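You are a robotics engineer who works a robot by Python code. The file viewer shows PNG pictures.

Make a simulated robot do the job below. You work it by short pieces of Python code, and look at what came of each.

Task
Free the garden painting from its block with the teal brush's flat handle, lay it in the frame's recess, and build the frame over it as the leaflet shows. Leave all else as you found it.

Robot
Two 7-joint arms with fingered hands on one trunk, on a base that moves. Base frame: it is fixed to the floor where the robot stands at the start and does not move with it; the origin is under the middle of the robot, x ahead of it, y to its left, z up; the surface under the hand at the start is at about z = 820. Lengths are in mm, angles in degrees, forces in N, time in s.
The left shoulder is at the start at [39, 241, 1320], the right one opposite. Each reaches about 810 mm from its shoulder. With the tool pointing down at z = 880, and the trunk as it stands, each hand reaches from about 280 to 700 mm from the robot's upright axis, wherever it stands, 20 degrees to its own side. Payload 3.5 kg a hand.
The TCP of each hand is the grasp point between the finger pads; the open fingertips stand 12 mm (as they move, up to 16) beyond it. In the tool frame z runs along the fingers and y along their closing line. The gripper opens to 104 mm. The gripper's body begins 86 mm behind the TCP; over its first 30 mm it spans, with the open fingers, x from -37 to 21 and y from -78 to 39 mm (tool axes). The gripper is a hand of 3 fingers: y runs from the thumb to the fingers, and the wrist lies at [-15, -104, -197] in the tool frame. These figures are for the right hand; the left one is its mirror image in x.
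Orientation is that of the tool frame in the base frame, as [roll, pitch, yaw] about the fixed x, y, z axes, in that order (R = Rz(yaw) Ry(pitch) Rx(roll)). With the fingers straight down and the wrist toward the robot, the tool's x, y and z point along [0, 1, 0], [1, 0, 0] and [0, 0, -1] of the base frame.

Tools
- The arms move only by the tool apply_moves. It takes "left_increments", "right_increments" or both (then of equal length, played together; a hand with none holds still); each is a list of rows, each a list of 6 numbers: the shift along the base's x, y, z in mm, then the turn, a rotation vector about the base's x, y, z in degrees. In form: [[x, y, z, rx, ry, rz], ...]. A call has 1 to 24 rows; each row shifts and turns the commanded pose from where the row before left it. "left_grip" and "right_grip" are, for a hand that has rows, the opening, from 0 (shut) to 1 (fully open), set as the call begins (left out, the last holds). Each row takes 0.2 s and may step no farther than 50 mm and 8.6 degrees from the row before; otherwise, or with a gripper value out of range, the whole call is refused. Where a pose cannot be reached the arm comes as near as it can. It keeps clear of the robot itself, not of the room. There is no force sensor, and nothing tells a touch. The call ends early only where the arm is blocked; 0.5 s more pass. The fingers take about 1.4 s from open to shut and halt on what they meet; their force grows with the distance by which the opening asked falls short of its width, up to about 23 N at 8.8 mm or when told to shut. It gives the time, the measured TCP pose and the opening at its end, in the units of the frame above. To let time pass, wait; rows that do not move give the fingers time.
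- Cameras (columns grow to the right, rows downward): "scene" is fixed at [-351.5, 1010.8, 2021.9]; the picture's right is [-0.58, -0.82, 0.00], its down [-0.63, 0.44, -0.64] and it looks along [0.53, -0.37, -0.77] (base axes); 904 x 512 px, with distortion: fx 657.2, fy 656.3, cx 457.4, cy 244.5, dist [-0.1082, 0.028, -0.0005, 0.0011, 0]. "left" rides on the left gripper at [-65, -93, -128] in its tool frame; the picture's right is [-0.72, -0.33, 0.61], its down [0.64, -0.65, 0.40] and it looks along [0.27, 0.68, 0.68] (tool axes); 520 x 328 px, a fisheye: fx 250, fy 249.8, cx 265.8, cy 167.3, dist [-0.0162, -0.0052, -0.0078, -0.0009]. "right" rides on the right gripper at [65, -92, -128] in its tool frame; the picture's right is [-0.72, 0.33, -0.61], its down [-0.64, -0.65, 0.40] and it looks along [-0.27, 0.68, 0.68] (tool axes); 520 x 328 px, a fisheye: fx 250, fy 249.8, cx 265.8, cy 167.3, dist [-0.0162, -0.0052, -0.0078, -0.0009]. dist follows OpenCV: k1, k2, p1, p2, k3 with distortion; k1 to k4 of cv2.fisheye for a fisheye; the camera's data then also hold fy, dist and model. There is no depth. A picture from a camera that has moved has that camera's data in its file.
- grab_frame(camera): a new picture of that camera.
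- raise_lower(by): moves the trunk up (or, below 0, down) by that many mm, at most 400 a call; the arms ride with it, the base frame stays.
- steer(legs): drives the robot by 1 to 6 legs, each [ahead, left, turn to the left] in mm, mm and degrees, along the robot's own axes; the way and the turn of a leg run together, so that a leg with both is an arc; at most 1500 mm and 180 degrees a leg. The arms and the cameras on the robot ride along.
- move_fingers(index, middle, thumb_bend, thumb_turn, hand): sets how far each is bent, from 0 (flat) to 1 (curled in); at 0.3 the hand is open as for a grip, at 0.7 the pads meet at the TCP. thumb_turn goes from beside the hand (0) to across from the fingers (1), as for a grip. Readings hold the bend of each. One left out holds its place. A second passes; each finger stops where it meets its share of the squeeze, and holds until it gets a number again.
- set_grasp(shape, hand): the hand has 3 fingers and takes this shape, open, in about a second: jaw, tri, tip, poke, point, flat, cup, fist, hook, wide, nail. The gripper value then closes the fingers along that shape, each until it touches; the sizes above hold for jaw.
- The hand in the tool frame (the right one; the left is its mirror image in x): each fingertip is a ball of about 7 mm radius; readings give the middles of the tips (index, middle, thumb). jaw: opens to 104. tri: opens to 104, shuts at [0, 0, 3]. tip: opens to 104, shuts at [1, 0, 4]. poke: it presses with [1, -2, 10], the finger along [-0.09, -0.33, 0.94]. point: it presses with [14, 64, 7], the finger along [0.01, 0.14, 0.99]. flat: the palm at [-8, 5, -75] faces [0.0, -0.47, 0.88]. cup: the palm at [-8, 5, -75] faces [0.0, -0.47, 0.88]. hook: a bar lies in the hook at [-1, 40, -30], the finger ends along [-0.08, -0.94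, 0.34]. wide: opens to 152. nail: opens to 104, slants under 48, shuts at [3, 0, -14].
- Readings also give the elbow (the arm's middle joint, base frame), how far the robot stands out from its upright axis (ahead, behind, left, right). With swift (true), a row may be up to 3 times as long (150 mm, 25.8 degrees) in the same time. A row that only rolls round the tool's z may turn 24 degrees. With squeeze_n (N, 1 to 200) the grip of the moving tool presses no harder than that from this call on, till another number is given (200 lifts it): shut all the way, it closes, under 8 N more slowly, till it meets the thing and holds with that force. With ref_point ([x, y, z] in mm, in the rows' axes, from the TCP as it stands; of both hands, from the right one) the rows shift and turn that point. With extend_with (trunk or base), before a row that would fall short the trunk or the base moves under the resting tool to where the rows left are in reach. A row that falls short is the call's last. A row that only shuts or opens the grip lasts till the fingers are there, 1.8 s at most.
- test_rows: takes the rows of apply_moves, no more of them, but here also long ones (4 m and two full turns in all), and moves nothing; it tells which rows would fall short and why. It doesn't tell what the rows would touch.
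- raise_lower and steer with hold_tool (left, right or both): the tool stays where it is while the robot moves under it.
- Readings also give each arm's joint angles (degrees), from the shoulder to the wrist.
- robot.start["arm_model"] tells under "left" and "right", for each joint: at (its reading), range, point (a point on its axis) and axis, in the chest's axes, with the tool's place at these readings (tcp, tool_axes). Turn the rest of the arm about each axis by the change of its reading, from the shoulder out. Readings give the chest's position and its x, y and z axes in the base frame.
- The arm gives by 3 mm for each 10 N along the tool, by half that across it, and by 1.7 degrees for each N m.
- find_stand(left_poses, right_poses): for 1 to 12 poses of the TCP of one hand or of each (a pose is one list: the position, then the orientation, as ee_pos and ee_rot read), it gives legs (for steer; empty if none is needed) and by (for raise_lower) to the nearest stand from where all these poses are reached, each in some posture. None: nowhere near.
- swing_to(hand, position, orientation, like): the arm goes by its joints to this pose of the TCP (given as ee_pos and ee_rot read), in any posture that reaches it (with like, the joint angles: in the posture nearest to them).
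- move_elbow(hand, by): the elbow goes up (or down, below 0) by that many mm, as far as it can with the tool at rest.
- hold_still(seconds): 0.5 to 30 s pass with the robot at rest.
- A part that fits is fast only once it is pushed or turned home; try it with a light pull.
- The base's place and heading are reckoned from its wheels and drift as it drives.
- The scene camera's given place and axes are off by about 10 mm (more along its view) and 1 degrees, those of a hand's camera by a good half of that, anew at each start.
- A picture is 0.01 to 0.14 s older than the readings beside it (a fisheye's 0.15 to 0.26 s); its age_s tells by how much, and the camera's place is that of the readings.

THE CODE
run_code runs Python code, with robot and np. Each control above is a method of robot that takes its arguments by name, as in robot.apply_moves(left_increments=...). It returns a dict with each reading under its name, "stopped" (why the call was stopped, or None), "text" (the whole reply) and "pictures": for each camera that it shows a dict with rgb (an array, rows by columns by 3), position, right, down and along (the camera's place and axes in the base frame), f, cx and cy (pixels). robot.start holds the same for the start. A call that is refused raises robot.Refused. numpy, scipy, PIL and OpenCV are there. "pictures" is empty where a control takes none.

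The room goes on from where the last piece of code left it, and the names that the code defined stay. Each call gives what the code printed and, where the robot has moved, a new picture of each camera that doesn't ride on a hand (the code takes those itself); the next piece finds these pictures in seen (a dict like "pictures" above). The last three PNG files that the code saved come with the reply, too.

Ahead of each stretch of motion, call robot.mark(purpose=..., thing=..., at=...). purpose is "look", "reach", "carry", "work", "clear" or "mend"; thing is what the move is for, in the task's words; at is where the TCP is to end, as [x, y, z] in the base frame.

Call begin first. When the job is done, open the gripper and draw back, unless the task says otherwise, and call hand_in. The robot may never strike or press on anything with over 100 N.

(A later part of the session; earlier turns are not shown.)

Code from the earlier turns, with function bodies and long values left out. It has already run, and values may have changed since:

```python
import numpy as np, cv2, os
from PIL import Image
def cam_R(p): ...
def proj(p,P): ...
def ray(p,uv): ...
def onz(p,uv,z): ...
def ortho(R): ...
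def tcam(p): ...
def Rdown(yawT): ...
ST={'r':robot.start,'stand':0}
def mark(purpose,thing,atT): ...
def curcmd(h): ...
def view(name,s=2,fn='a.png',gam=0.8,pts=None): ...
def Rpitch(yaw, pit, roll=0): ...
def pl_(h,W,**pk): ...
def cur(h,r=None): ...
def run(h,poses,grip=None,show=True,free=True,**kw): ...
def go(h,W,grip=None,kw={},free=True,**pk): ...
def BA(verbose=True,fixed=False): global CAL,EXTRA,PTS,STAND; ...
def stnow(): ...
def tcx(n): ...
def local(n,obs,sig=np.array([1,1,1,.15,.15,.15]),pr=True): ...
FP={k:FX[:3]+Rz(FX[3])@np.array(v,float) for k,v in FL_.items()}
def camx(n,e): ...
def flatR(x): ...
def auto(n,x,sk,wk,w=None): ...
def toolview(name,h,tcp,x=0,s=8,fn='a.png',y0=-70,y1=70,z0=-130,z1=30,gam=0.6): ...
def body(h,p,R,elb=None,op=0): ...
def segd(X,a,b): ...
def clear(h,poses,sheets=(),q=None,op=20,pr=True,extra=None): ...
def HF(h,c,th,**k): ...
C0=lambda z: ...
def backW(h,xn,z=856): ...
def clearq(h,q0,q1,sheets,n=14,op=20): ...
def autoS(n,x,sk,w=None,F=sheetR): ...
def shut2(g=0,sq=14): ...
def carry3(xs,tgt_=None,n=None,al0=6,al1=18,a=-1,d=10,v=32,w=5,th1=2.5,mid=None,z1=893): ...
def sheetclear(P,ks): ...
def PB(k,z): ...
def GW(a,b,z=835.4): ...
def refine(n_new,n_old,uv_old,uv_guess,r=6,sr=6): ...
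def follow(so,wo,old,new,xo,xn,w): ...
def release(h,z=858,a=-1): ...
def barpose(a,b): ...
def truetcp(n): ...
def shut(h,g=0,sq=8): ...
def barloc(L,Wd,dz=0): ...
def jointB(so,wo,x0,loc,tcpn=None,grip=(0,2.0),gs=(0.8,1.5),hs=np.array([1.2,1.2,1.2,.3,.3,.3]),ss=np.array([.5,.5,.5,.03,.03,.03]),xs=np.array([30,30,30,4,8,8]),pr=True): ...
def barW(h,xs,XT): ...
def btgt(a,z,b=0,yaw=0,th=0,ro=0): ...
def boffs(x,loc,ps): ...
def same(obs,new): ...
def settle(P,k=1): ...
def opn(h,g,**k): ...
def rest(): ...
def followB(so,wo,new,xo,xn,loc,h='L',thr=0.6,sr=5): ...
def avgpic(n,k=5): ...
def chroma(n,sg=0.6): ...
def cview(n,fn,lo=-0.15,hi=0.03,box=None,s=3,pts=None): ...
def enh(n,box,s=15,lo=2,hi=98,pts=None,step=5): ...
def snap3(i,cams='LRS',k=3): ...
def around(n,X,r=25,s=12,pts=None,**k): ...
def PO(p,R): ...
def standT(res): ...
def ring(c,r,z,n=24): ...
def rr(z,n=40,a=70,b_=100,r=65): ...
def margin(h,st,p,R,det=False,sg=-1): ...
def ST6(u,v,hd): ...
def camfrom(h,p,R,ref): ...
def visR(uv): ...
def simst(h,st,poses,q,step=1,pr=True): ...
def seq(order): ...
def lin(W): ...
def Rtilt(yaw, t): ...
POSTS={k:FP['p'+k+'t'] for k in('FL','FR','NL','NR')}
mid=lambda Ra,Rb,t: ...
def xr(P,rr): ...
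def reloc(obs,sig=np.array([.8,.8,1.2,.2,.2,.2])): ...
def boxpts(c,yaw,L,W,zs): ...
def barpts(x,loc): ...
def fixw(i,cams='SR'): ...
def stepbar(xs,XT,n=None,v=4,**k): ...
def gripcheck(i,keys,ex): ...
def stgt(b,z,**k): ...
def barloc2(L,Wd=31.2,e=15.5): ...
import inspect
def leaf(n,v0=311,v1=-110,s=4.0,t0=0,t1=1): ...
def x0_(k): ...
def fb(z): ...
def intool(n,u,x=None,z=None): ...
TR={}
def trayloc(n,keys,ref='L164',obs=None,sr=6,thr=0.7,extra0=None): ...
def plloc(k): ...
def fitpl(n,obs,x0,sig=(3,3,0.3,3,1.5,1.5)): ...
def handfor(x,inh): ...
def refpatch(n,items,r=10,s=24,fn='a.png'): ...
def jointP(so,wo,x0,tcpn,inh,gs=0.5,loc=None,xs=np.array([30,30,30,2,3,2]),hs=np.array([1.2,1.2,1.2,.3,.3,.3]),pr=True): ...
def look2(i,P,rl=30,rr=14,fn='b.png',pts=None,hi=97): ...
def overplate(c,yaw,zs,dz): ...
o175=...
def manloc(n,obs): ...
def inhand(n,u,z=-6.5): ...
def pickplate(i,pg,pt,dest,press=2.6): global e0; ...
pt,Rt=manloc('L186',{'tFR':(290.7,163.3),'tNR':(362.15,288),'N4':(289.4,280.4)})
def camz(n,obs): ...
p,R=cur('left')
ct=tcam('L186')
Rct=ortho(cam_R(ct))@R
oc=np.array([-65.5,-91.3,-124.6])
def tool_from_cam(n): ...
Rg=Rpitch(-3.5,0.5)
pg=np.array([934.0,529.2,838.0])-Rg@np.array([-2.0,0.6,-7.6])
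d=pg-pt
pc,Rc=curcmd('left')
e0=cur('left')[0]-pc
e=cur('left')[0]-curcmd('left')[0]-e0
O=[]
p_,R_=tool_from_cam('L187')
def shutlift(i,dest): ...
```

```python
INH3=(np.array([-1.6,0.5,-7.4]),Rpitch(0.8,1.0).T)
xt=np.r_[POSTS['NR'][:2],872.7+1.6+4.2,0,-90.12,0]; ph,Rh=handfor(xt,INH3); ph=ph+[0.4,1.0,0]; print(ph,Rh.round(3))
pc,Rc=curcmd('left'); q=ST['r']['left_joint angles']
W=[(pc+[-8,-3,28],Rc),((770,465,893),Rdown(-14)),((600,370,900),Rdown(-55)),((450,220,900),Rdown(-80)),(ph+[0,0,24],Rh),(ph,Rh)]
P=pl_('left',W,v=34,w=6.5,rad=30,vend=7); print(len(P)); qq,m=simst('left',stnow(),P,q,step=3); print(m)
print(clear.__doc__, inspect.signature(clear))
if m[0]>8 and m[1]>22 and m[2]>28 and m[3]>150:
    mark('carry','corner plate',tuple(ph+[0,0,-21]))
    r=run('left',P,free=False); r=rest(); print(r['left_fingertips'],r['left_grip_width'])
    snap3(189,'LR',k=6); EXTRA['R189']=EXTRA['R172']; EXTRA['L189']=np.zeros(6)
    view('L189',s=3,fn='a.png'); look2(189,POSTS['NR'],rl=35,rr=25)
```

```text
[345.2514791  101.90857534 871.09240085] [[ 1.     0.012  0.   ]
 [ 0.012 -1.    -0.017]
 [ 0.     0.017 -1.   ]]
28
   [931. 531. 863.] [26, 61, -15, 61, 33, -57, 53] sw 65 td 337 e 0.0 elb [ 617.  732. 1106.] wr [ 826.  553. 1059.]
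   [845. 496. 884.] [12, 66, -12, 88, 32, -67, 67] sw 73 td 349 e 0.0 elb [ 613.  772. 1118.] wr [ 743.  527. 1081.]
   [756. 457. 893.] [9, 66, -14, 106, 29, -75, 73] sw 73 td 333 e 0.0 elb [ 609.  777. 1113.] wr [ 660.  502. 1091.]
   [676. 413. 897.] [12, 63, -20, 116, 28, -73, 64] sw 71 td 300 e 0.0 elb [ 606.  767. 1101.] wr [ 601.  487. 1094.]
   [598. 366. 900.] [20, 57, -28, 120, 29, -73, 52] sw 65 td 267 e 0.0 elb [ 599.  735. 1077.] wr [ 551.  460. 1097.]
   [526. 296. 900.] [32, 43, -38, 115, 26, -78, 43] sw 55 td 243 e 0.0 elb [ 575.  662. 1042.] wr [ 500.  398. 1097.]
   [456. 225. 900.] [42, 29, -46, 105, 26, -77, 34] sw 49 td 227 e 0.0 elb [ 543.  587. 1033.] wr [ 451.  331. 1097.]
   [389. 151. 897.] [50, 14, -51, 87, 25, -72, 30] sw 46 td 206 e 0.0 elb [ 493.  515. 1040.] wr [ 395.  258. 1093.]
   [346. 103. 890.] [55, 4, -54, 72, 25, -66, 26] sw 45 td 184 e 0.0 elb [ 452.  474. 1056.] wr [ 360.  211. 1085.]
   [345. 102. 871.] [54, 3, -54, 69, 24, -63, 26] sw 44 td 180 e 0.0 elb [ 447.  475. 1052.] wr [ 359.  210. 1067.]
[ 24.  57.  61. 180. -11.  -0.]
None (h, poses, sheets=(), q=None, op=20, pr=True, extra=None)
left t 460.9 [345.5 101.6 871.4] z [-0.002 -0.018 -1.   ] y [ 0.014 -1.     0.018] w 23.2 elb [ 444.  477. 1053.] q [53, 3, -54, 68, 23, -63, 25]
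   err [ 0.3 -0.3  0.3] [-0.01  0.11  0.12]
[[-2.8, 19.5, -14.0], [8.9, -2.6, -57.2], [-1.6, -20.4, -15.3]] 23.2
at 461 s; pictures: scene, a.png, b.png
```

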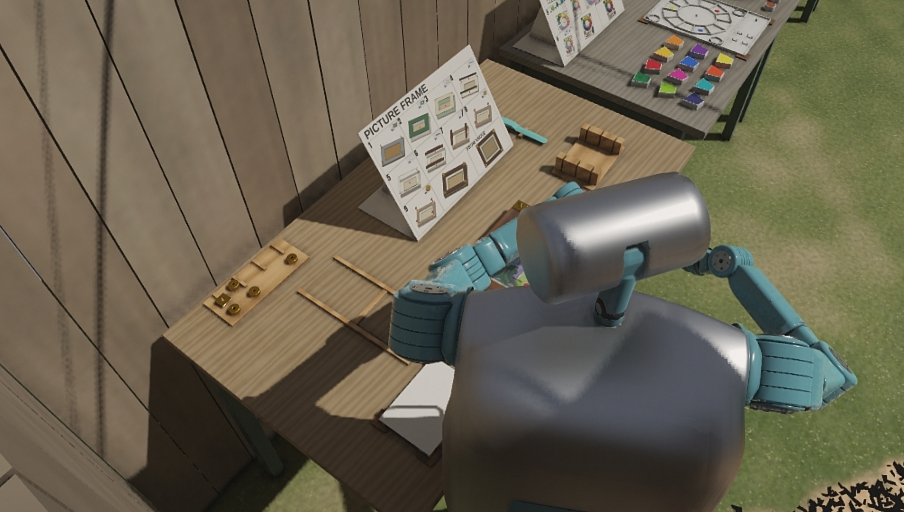

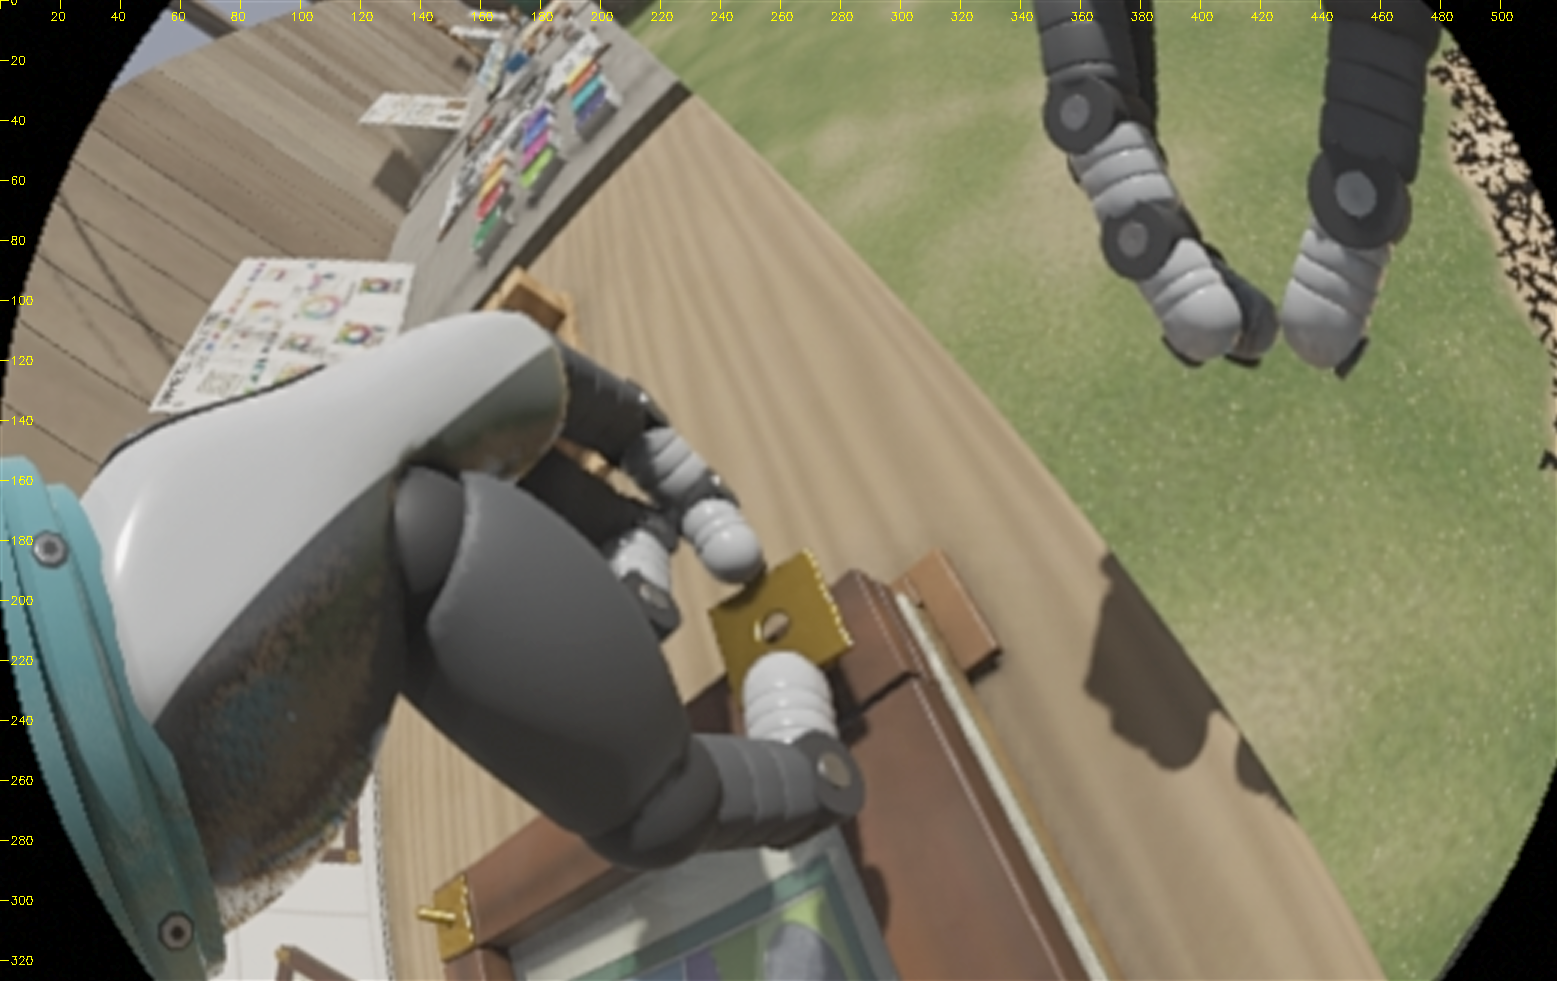

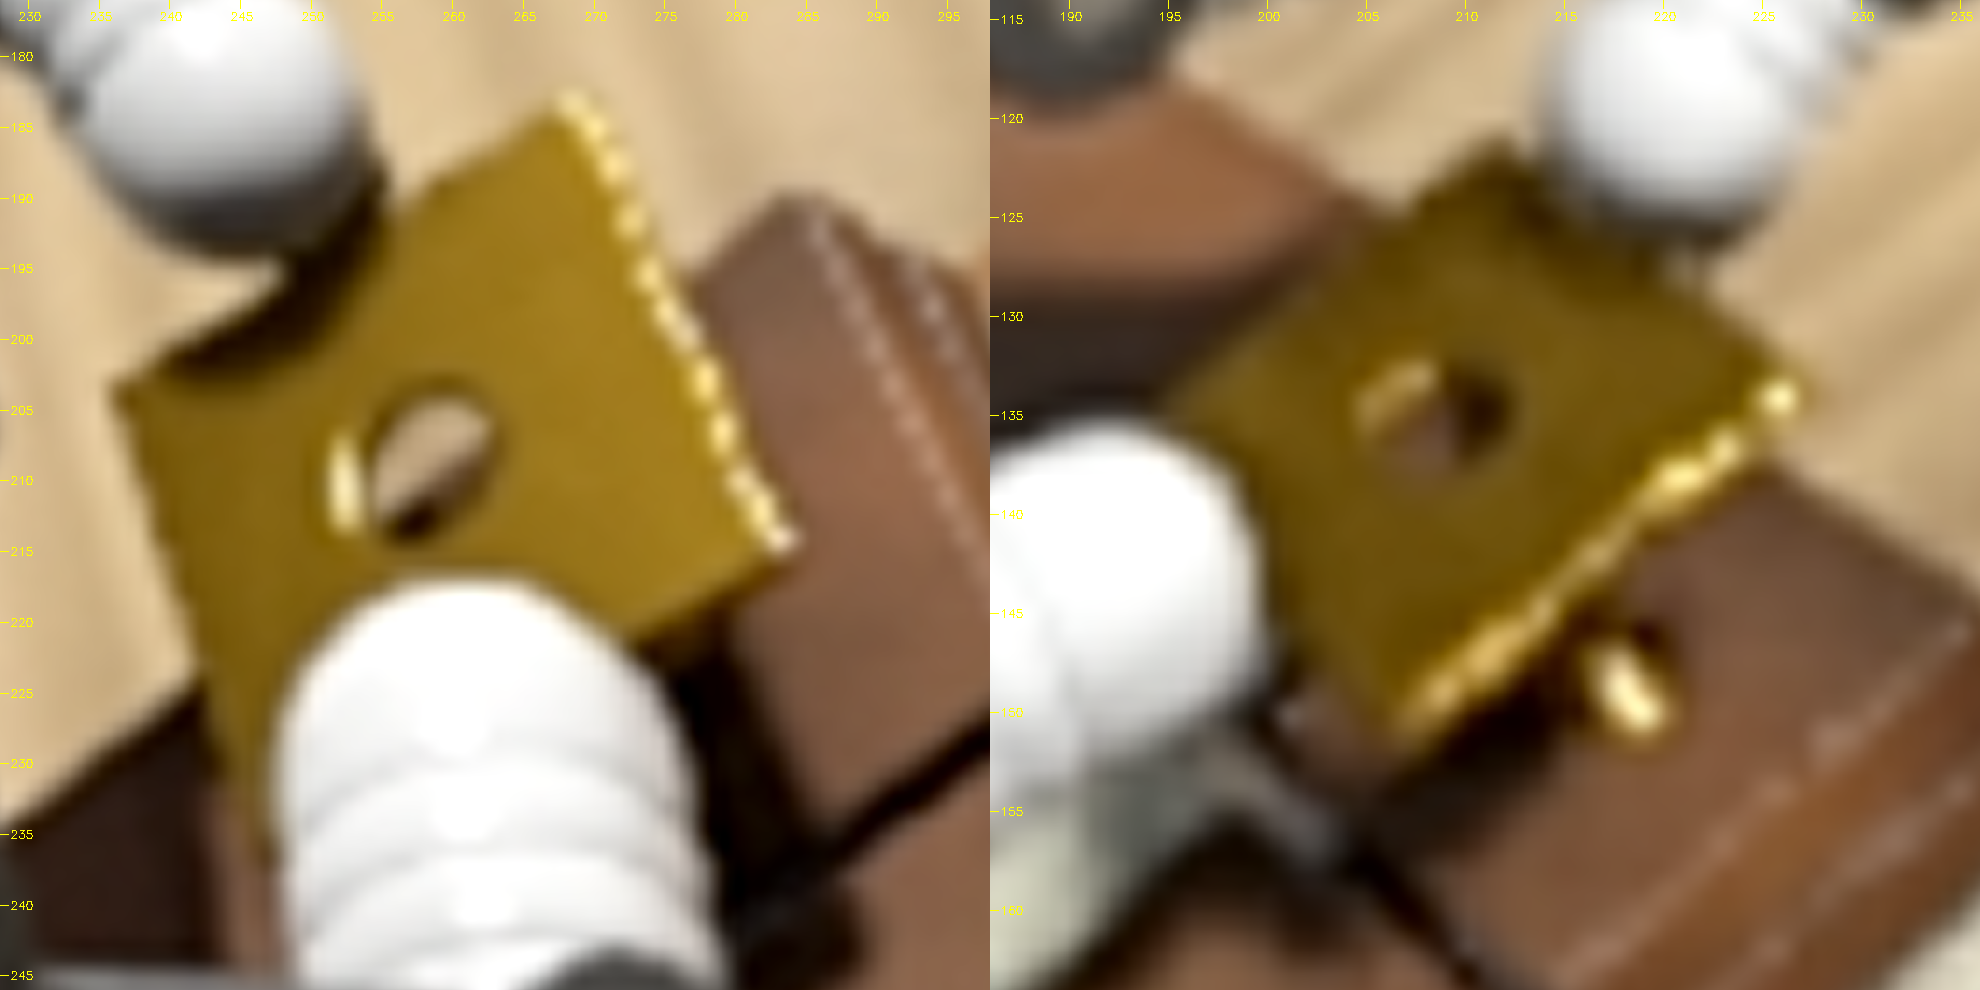

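```python
refpatch('L189',['cwBR','pFRt',PB('pFRb',858),'pNRt'])
a=enh('L189',(270,175,345,245),s=13,hi=99); b=enh('R189',(205,125,275,195),s=13,hi=99); Image.fromarray(np.hstack([a,b[:a.shape[0]]])).save('b.png')
a=enh('L178',(425,25,500,95),s=13,hi=99); Image.fromarray(a).save('c.png')
```

```text
cwBR [275.8 282.2] pFRt [139.9 303.3] (np.float64(531.255576473614), np.float64(100.12350317923205), np.float64(858.0)) [151.3 305. ] pNRt [263.9 211. ]
at 461 s; pictures: a.png, b.png, c.png
```

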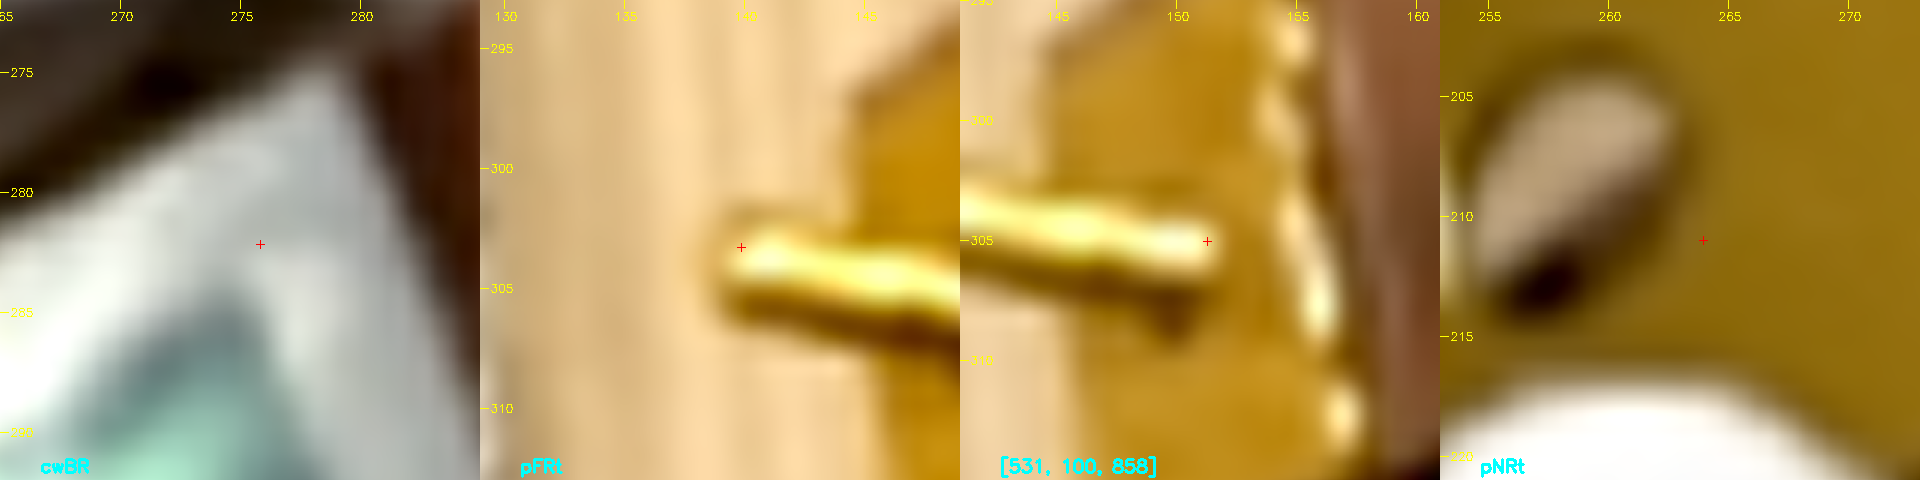

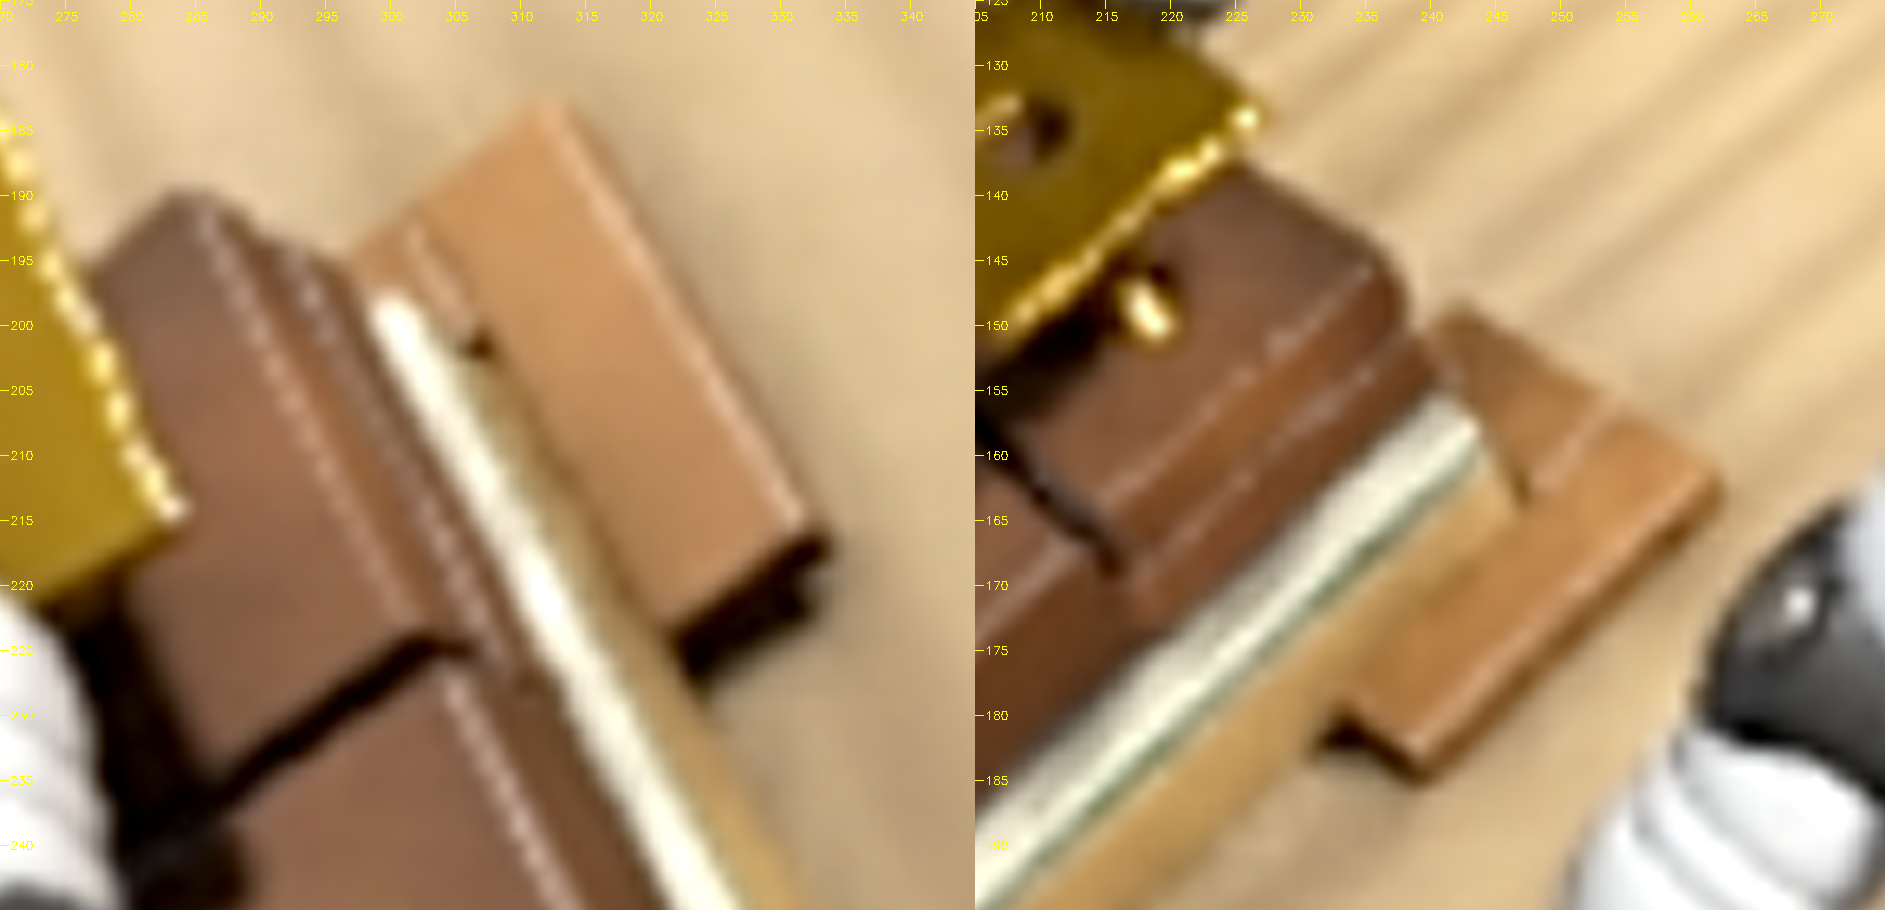

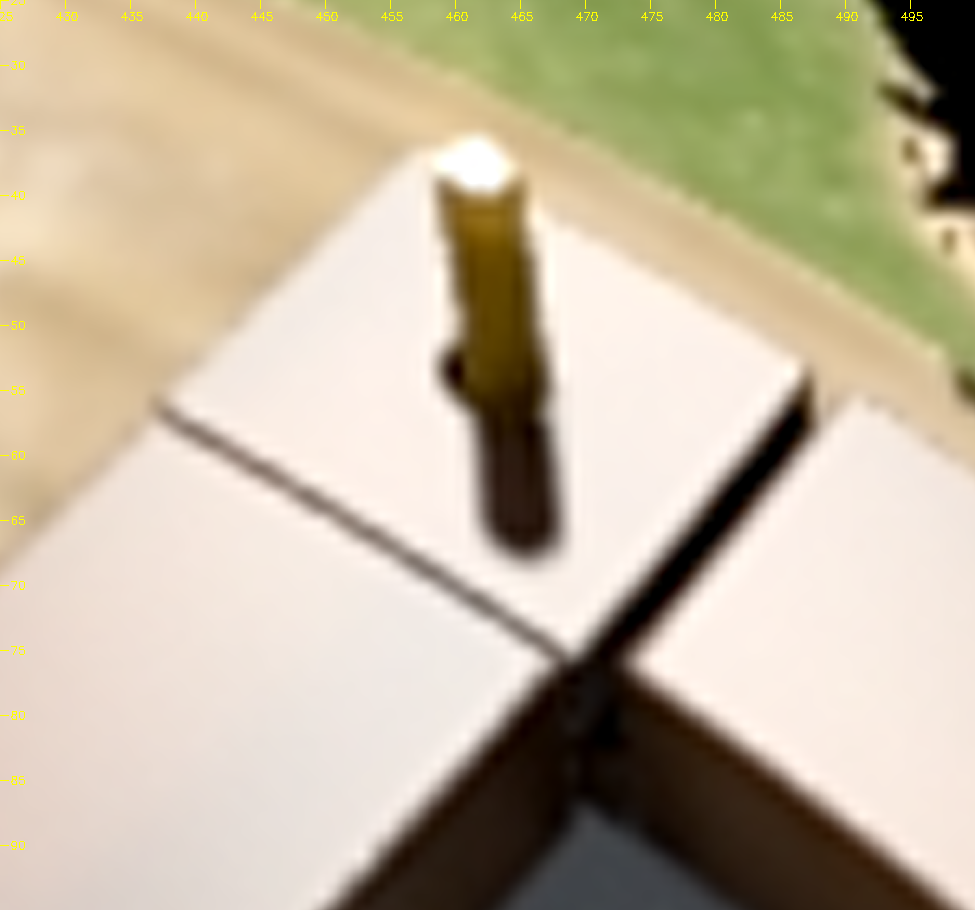

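```python
cR=tcx('R189')
FP['rNRo']=onz(cR,(236,145.2),856.2)[0]; FP['rNRi']=onz(cR,(214.4,164.6),856.2)[0]; print(FP['rNRo'],FP['rNRi'],onz(tcx('L178'),(487,53.2),856.3), proj(cR,np.array([POSTS['NR'],PB('pNRb',856.4)])))
so=[('L189','hm',(258.5,209.2)),('L189','FRm',(268.3,182.0)),('L189','NR',(284.3,214.5)),('L189','FL',(235.5,203.4)),
    ('R189','h',(208.5,135.2),0.4),('R189','FRm',(227,134.2),0.5),('R189','NR',(206.8,152.2),0.5),('R189','NL',(194.5,135),0.7),('R189','FL',(211.7,120.8),0.5)]
wl=[('L189','cwBR',(274.7,283.6),0.6),('L189','pFRt',(139.6,304)),('L189','rNRo',(285,189.6),0.5),('L189','rNRi',(301.5,223.2),0.5)]
inh=inhand('L189',(258,209),z=-7.3)
for gs,s_ in((3,so),(0.5,so[:4]),(0.6,so)):
    x189=jointP(s_,wl+fixw(189,'R'),xt,'L189',inh,gs=gs,pr=gs==0.6,xs=np.array([30,30,30,3,3,5])); print('>>',(x189[:3]-POSTS['NR']).round(2))
```

```text
[329.7765815   85.37020304 856.2       ] [329.98521122 115.97903059 856.2       ] [[327.74714583 115.0758789  856.3       ]] [[211.94014324 139.25948824]
 [218.4338981  149.44759355]]
>> [0.14 0.45 6.26]
>> [ 0.68 -0.28  5.  ]
x [343.73 100.65 878.54   2.75 -90.93   9.48] sd [0.42 0.38 0.56 1.2  0.61 1.26]
{'L189': [-0.27, 0.81, 0.66, -0.12, -0.12, -0.16], 'R189': [0.39, -0.33, -0.02, -0.01, 0.03, -0.02]}
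[('R189', 'FRm', [0.1, -0.9]), ('R189', 'NL', [-2.1, 3.4]), ('L189', 'cwBR', [1.4, -1.5])]
in tool [-2.56  0.88 -7.77] true tcp [346.3 101.4 870.7] cmd [345.3 101.9 871.1]
>> [0.47 0.14 5.84]
at 461 s; pictures: none, as the robot has not moved
```

```python
pc,Rc=curcmd('left'); d=np.array([-0.4,-0.2,-2.8])
r=go('left',[(pc+d,Rc)],n=2,free=False); r=rest()
snap3(190,'LR',k=6); EXTRA['R190']=EXTRA['R189']; EXTRA['L190']=EXTRA['L189']
xn=x189+np.r_[d,0,0,0]
so2,wl2=followB(so[:7]+so[8:],wl,'190',x189,xn,plloc,thr=0.5); print(so2)
so2=[('L190',)+o[1:] for o in so[:4]]+[o for o in so2 if o[0][0]=='R']
inh=inhand('L190',(258,209),z=-7.3)
for gs,s_ in((3,so2),(0.5,so2[:4]),(0.6,so2)):
    x190=jointP(s_,wl2+fixw(190,'R'),xn,'L190',inh,gs=gs,pr=gs==0.6,xs=np.array([30,30,30,3,3,5])); print('>>',(x190[:3]-POSTS['NR']).round(2))
look2(190,POSTS['NR'],rr=20,pts=POSTS['NR'][None])
```

```text
left t 462.1 [343.6 102.  869.2] z [-0.002 -0.019 -1.   ] y [ 0.013 -1.     0.019] w 23.2 elb [ 444.  477. 1050.] q [53, 3, -54, 68, 23, -62, 25]
   err [-1.2  0.3  0.9] [-0.07  0.12  0.09]
[('L190', 'hm', (258.0, 208.2)), ('L190', 'FRm', (268.05, 182.0)), ('L190', 'NR', (284.3, 214.5)), ('L190', 'FL', (235.25, 203.65)), ('R190', 'h', (209.72, 137.35), 0.4), ('R190', 'FRm', (228.4, 136.15), 0.5), ('R190', 'NR', (208.11, 155.07), 0.5), ('R190', 'FL', (213.32, 123.19), 0.5)]
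>> [-1.8   1.2   4.35]
>> [-1.06  0.1   2.76]
x [341.83 101.35 876.53   3.18 -90.93   9.27] sd [0.41 0.39 0.56 1.12 0.62 1.18]
{'L190': [-0.34, 0.79, 0.32, -0.2, -0.09, -0.16], 'R190': [0.49, -0.47, 0.05, 0.0, 0.06, 0.01]}
[('R190', 'h', [0.6, 0.8]), ('R190', 'FL', [-0.8, 0.2]), ('L190', 'cwBR', [1.6, -2.1])]
in tool [-2.95  0.81 -7.8 ] true tcp [344.8 102.  868.7] cmd [344.9 101.7 868.3]
>> [-1.42  0.83  3.83]
at 463 s; pictures: scene, b.png
```

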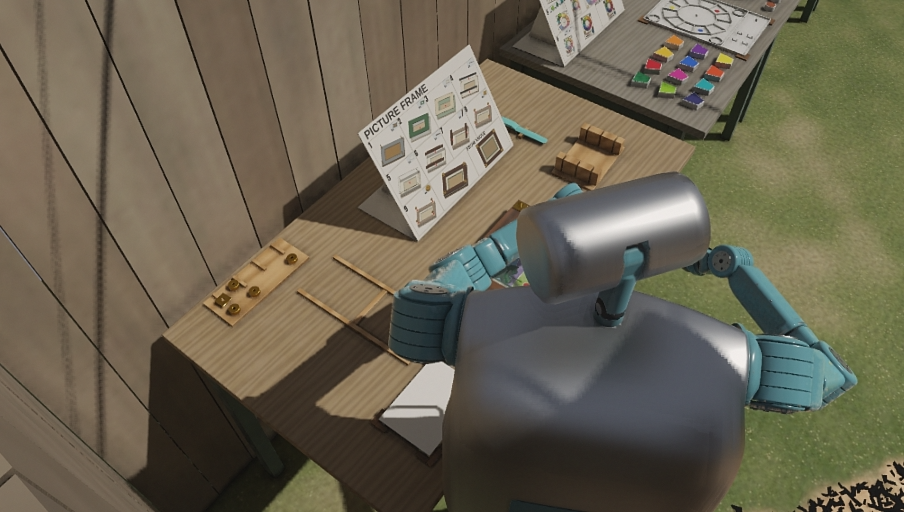

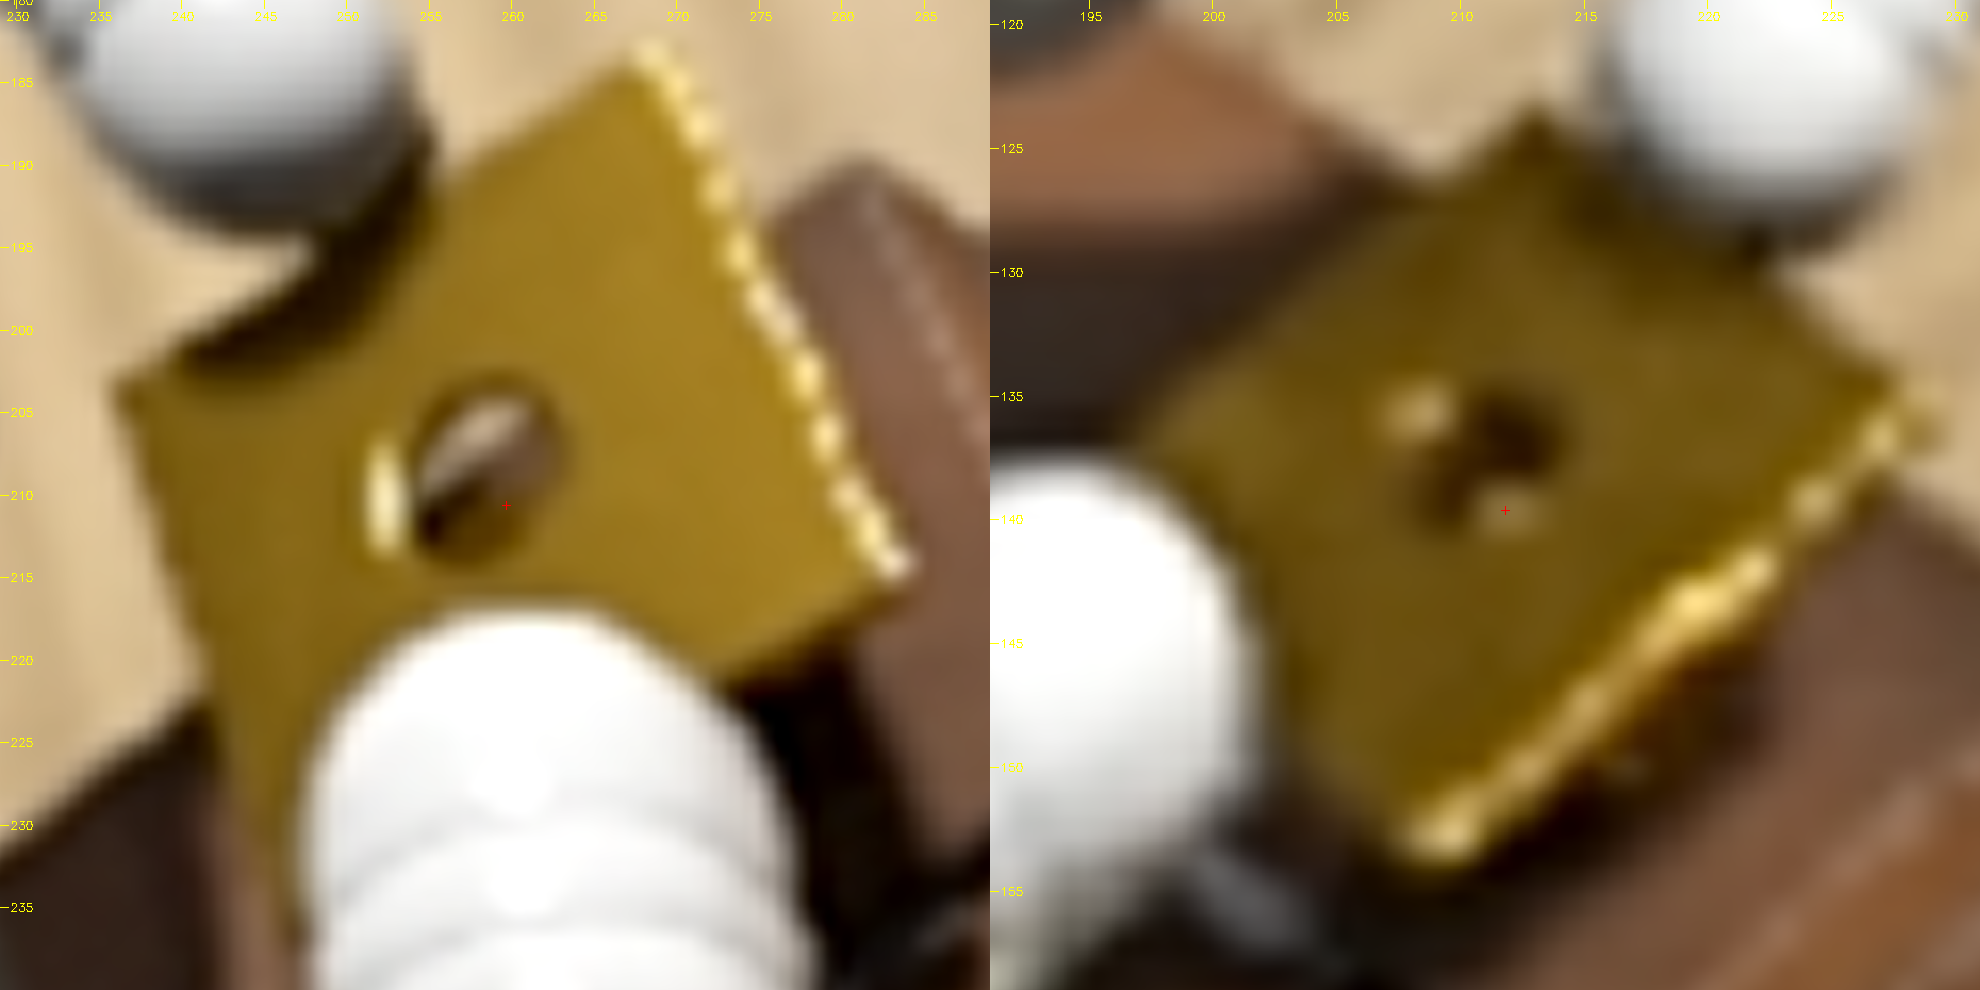

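```python
cs=np.linspace(0,2*np.pi,16,endpoint=False)
def ring(c,r): return np.array(c)+np.c_[r*np.cos(cs),r*np.sin(cs),0*cs]
for gs,s_ in((3,so2),(0.5,so2[:4]),(0.6,so2)):
    x190=jointP(s_,wl2[1:]+[('L190','pNRt',(259.7,212.4),0.5)]+fixw(190,'R'),xn,'L190',inh,gs=gs,pr=gs==0.6,xs=np.array([30,30,30,3,3,5])); print('>>',(x190[:3]-POSTS['NR']).round(2))
look2(190,POSTS['NR'],rl=14,rr=10,pts=np.vstack([ring(POSTS['NR'],2.6),x190[:3]+ring((0,0,0),3.75)@flatR(x190).T]),hi=99)
```

```text
>> [-1.84  1.16  4.53]
>> [-1.22  0.27  3.27]
x [341.73 101.37 876.77   3.09 -90.93   9.31] sd [0.41 0.39 0.56 1.12 0.62 1.18]
{'L190': [-0.64, 0.37, 0.09, -0.11, -0.18, -0.21], 'R190': [0.44, -0.54, 0.02, 0.0, 0.05, 0.02]}
[('R190', 'h', [0.6, 0.7]), ('R190', 'FL', [-0.9, 0.2]), ('L190', 'pNRt', [0.1, -1.7])]
in tool [-2.93  0.85 -7.74] true tcp [344.6 102.1 869. ] cmd [344.9 101.7 868.3]
>> [-1.52  0.85  4.07]
at 463 s; pictures: b.png
```

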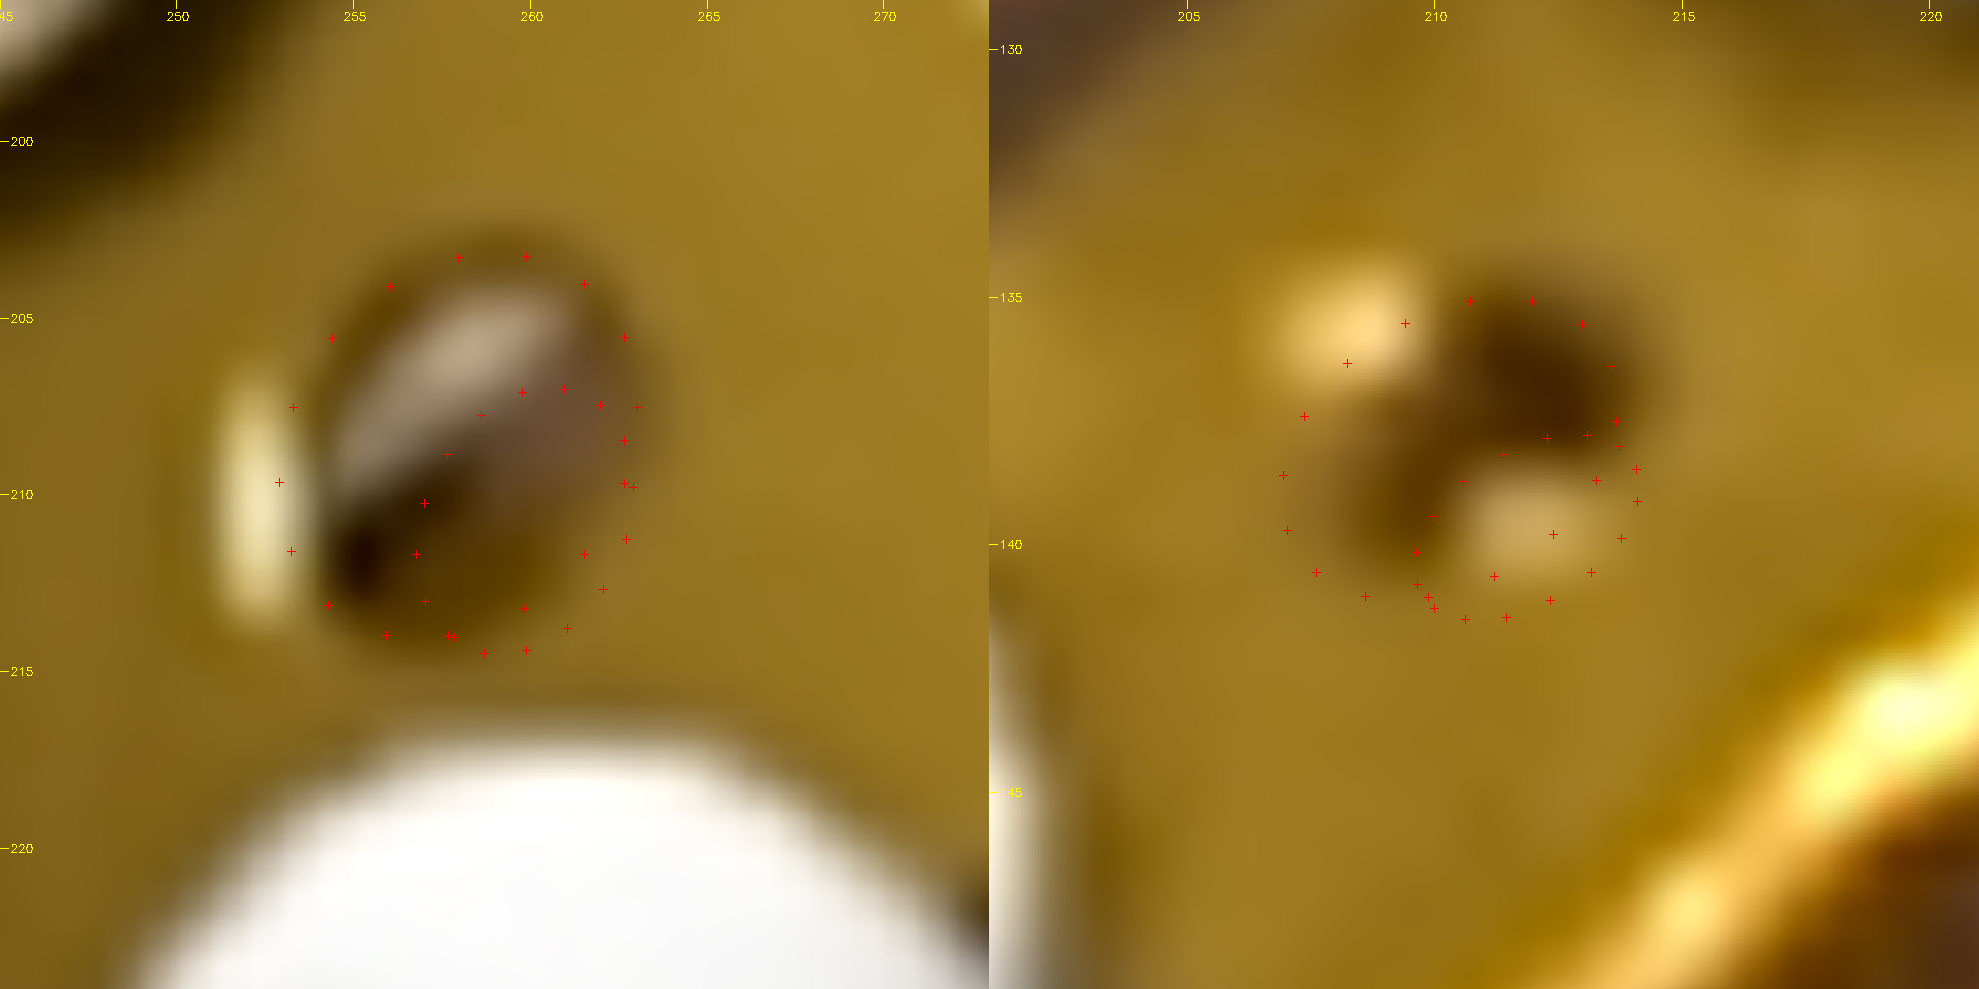

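```python
def rel(P,obs):
    A=[];b=[]
    for n,du,sg in obs:
        c=tcx(n); J=np.array([(proj(c,P+e)[0]-proj(c,P)[0]) for e in np.eye(3)]).T; A.append(J/sg); b.append(np.array(du)/sg); print(n,J.round(2).tolist())
    A=np.vstack(A); b=np.concatenate(b); x=np.linalg.lstsq(A,b,rcond=None)[0]; print('hole - tip',x.round(2),'sd',np.sqrt(np.diag(np.linalg.inv(A.T@A))).round(2),'res',(A@x-b).round(1)); return x
x=rel(POSTS['NR'],[('L190',(-1.5,-3.9),0.6),('R190',(-1.7,-2.0),0.4)])
x=rel(POSTS['NR'],[('L190',(-1.9,-2.2),0.6),('R190',(-1.7,-2.0),0.4)])
```

```text
L190 [[-1.08, 0.47, -0.97], [0.87, 1.16, -0.43]]
R190 [[-0.49, -0.72, -0.41], [-0.35, 0.63, -0.65]]
hole - tip [-3.23  1.2   5.85] sd [0.67 0.5  0.75] res [-0.2 -0.1  0.   0.2]
L190 [[-1.08, 0.47, -0.97], [0.87, 1.16, -0.43]]
R190 [[-0.49, -0.72, -0.41], [-0.35, 0.63, -0.65]]
hole - tip [-1.62  0.88  4.48] sd [0.67 0.5  0.75] res [-0.4 -0.2  0.   0.5]
at 463 s; pictures: none, as the robot has not moved
```

```python
pc,Rc=curcmd('left'); d=np.array([1.5,-0.5,-1.4]); m0=cur('left')[0]
r=go('left',[(pc+d,Rc)],n=2,free=False); r=rest(); print(cur('left')[0]-m0)
snap3(191,'LR',k=6); EXTRA['R191']=EXTRA['R190']; EXTRA['L191']=EXTRA['L190']
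xn=x190+np.r_[d,0,0,0]
so3,wl3=followB(so2,wl2,'191',x190,xn,plloc,thr=0.5); print(so3)
so3=[('L191',)+o[1:] for o in so[:4]]+[o for o in so3 if o[0][0]=='R']
inh=inhand('L191',(258,209),z=-7.3)
for gs,s_ in((3,so3),(0.5,so3[:4]),(0.6,so3)):
    x191=jointP(s_,wl3[1:]+fixw(191,'R'),xn,'L191',inh,gs=gs,pr=gs==0.6,xs=np.array([30,30,30,3,3,5])); print('>>',(x191[:3]-POSTS['NR']).round(2))
look2(191,POSTS['NR'],rl=14,rr=10,pts=np.vstack([ring(POSTS['NR'],2.6),x191[:3]+ring((0,0,0),3.75)@flatR(x191).T]),hi=99)
```

```text
left t 463.1 [345.6 101.4 867.7] z [-0.002 -0.019 -1.   ] y [ 0.013 -1.     0.019] w 23.2 elb [ 444.  476. 1050.] q [53, 3, -54, 68, 23, -62, 25]
   err [-0.8  0.2  0.8] [-0.1   0.1   0.06]
[ 1.16994738 -0.66510013 -1.34254532]
[('L191', 'hm', (258.5, 208.95)), ('L191', 'FRm', (268.3, 182.0)), ('L191', 'NR', (284.3, 214.5)), ('L191', 'FL', (235.5, 203.4)), ('R191', 'h', (209.43, 137.18), 0.4), ('R191', 'FRm', (228.47, 136.25), 0.5), ('R191', 'NR', (207.6, 155.01), 0.5), ('R191', 'FL', (213.01, 123.38), 0.5)]
>> [-0.    1.01  3.26]
>> [ 0.77 -0.09  1.69]
x [343.68 101.08 875.36   3.05 -90.99   9.49] sd [0.41 0.41 0.58 1.16 0.63 1.22]
{'L191': [-0.69, 0.8, 0.01, -0.09, -0.21, -0.24], 'R191': [0.45, -0.53, 0.07, 0.0, 0.06, 0.02]}
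[('R191', 'h', [0.7, 0.9])]
in tool [-2.42  0.85 -7.81] true tcp [346.1 101.8 867.5] cmd [346.4 101.2 866.9]
>> [0.42 0.56 2.66]
at 464 s; pictures: scene, b.png
```

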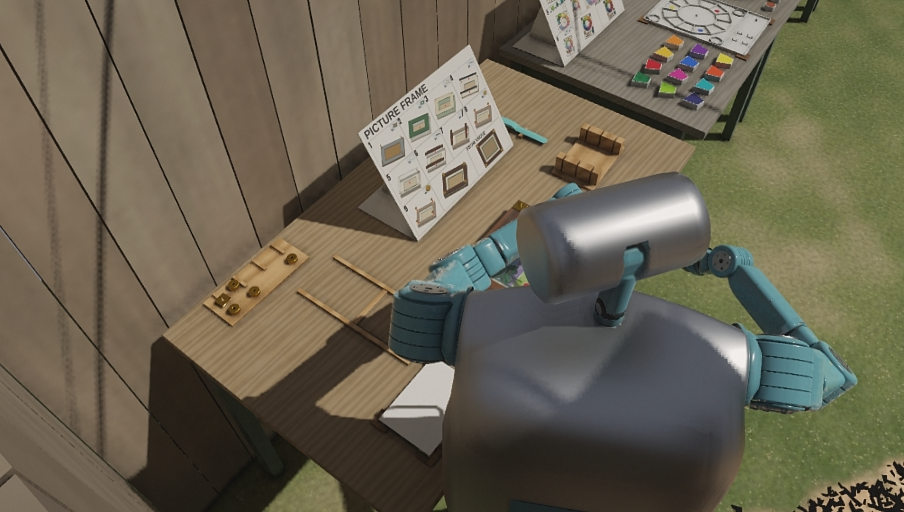

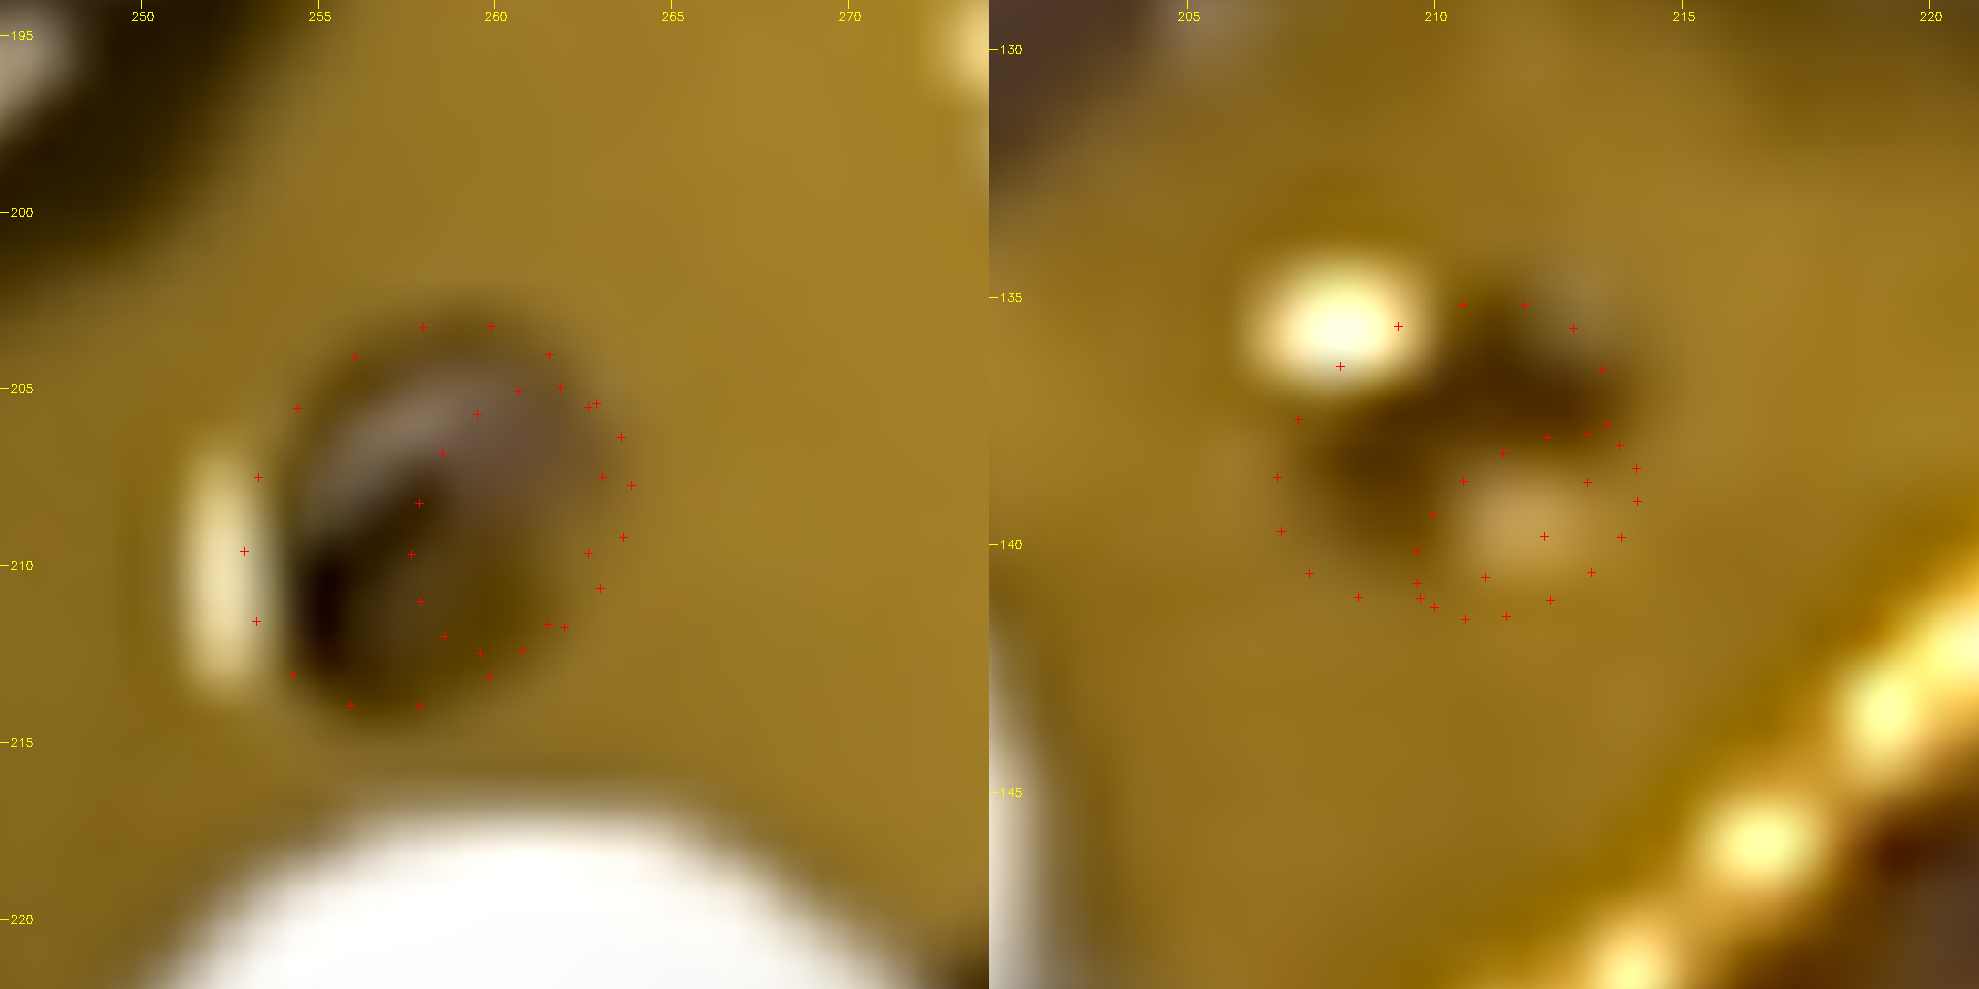

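```python
pc,Rc=curcmd('left'); d=np.array([0.45,-0.45,0]); e0=cur('left')[0]-pc
r=run('left',[(pc+d+[0,0,z],Rc) for z in (-0.6,-1.6,-2.8,-4.2)],free=False); r=rest(); print(r['left_fingertips'],r['left_grip_width'],(cur('left')[0]-curcmd('left')[0]-e0).round(2))
snap3(192,'LR',k=6); EXTRA['R192']=EXTRA['R191']; EXTRA['L192']=EXTRA['L191']
look2(192,POSTS['NR'],rr=20,pts=POSTS['NR'][None])
```

```text
left t 464.7 [346.1 101.3 863.3] z [-0.001 -0.019 -1.   ] y [ 0.014 -1.     0.019] w 23.2 elb [ 445.  477. 1054.] q [53, 3, -54, 67, 23, -61, 25]
   err [-0.7  0.6  0.6] [-0.06  0.09  0.13]
[[-3.0, 17.8, -13.8], [8.9, -2.6, -57.2], [-1.6, -20.4, -15.3]] 23.2 [ 0.02  0.21 -0.15]
at 465 s; pictures: scene, b.png
```

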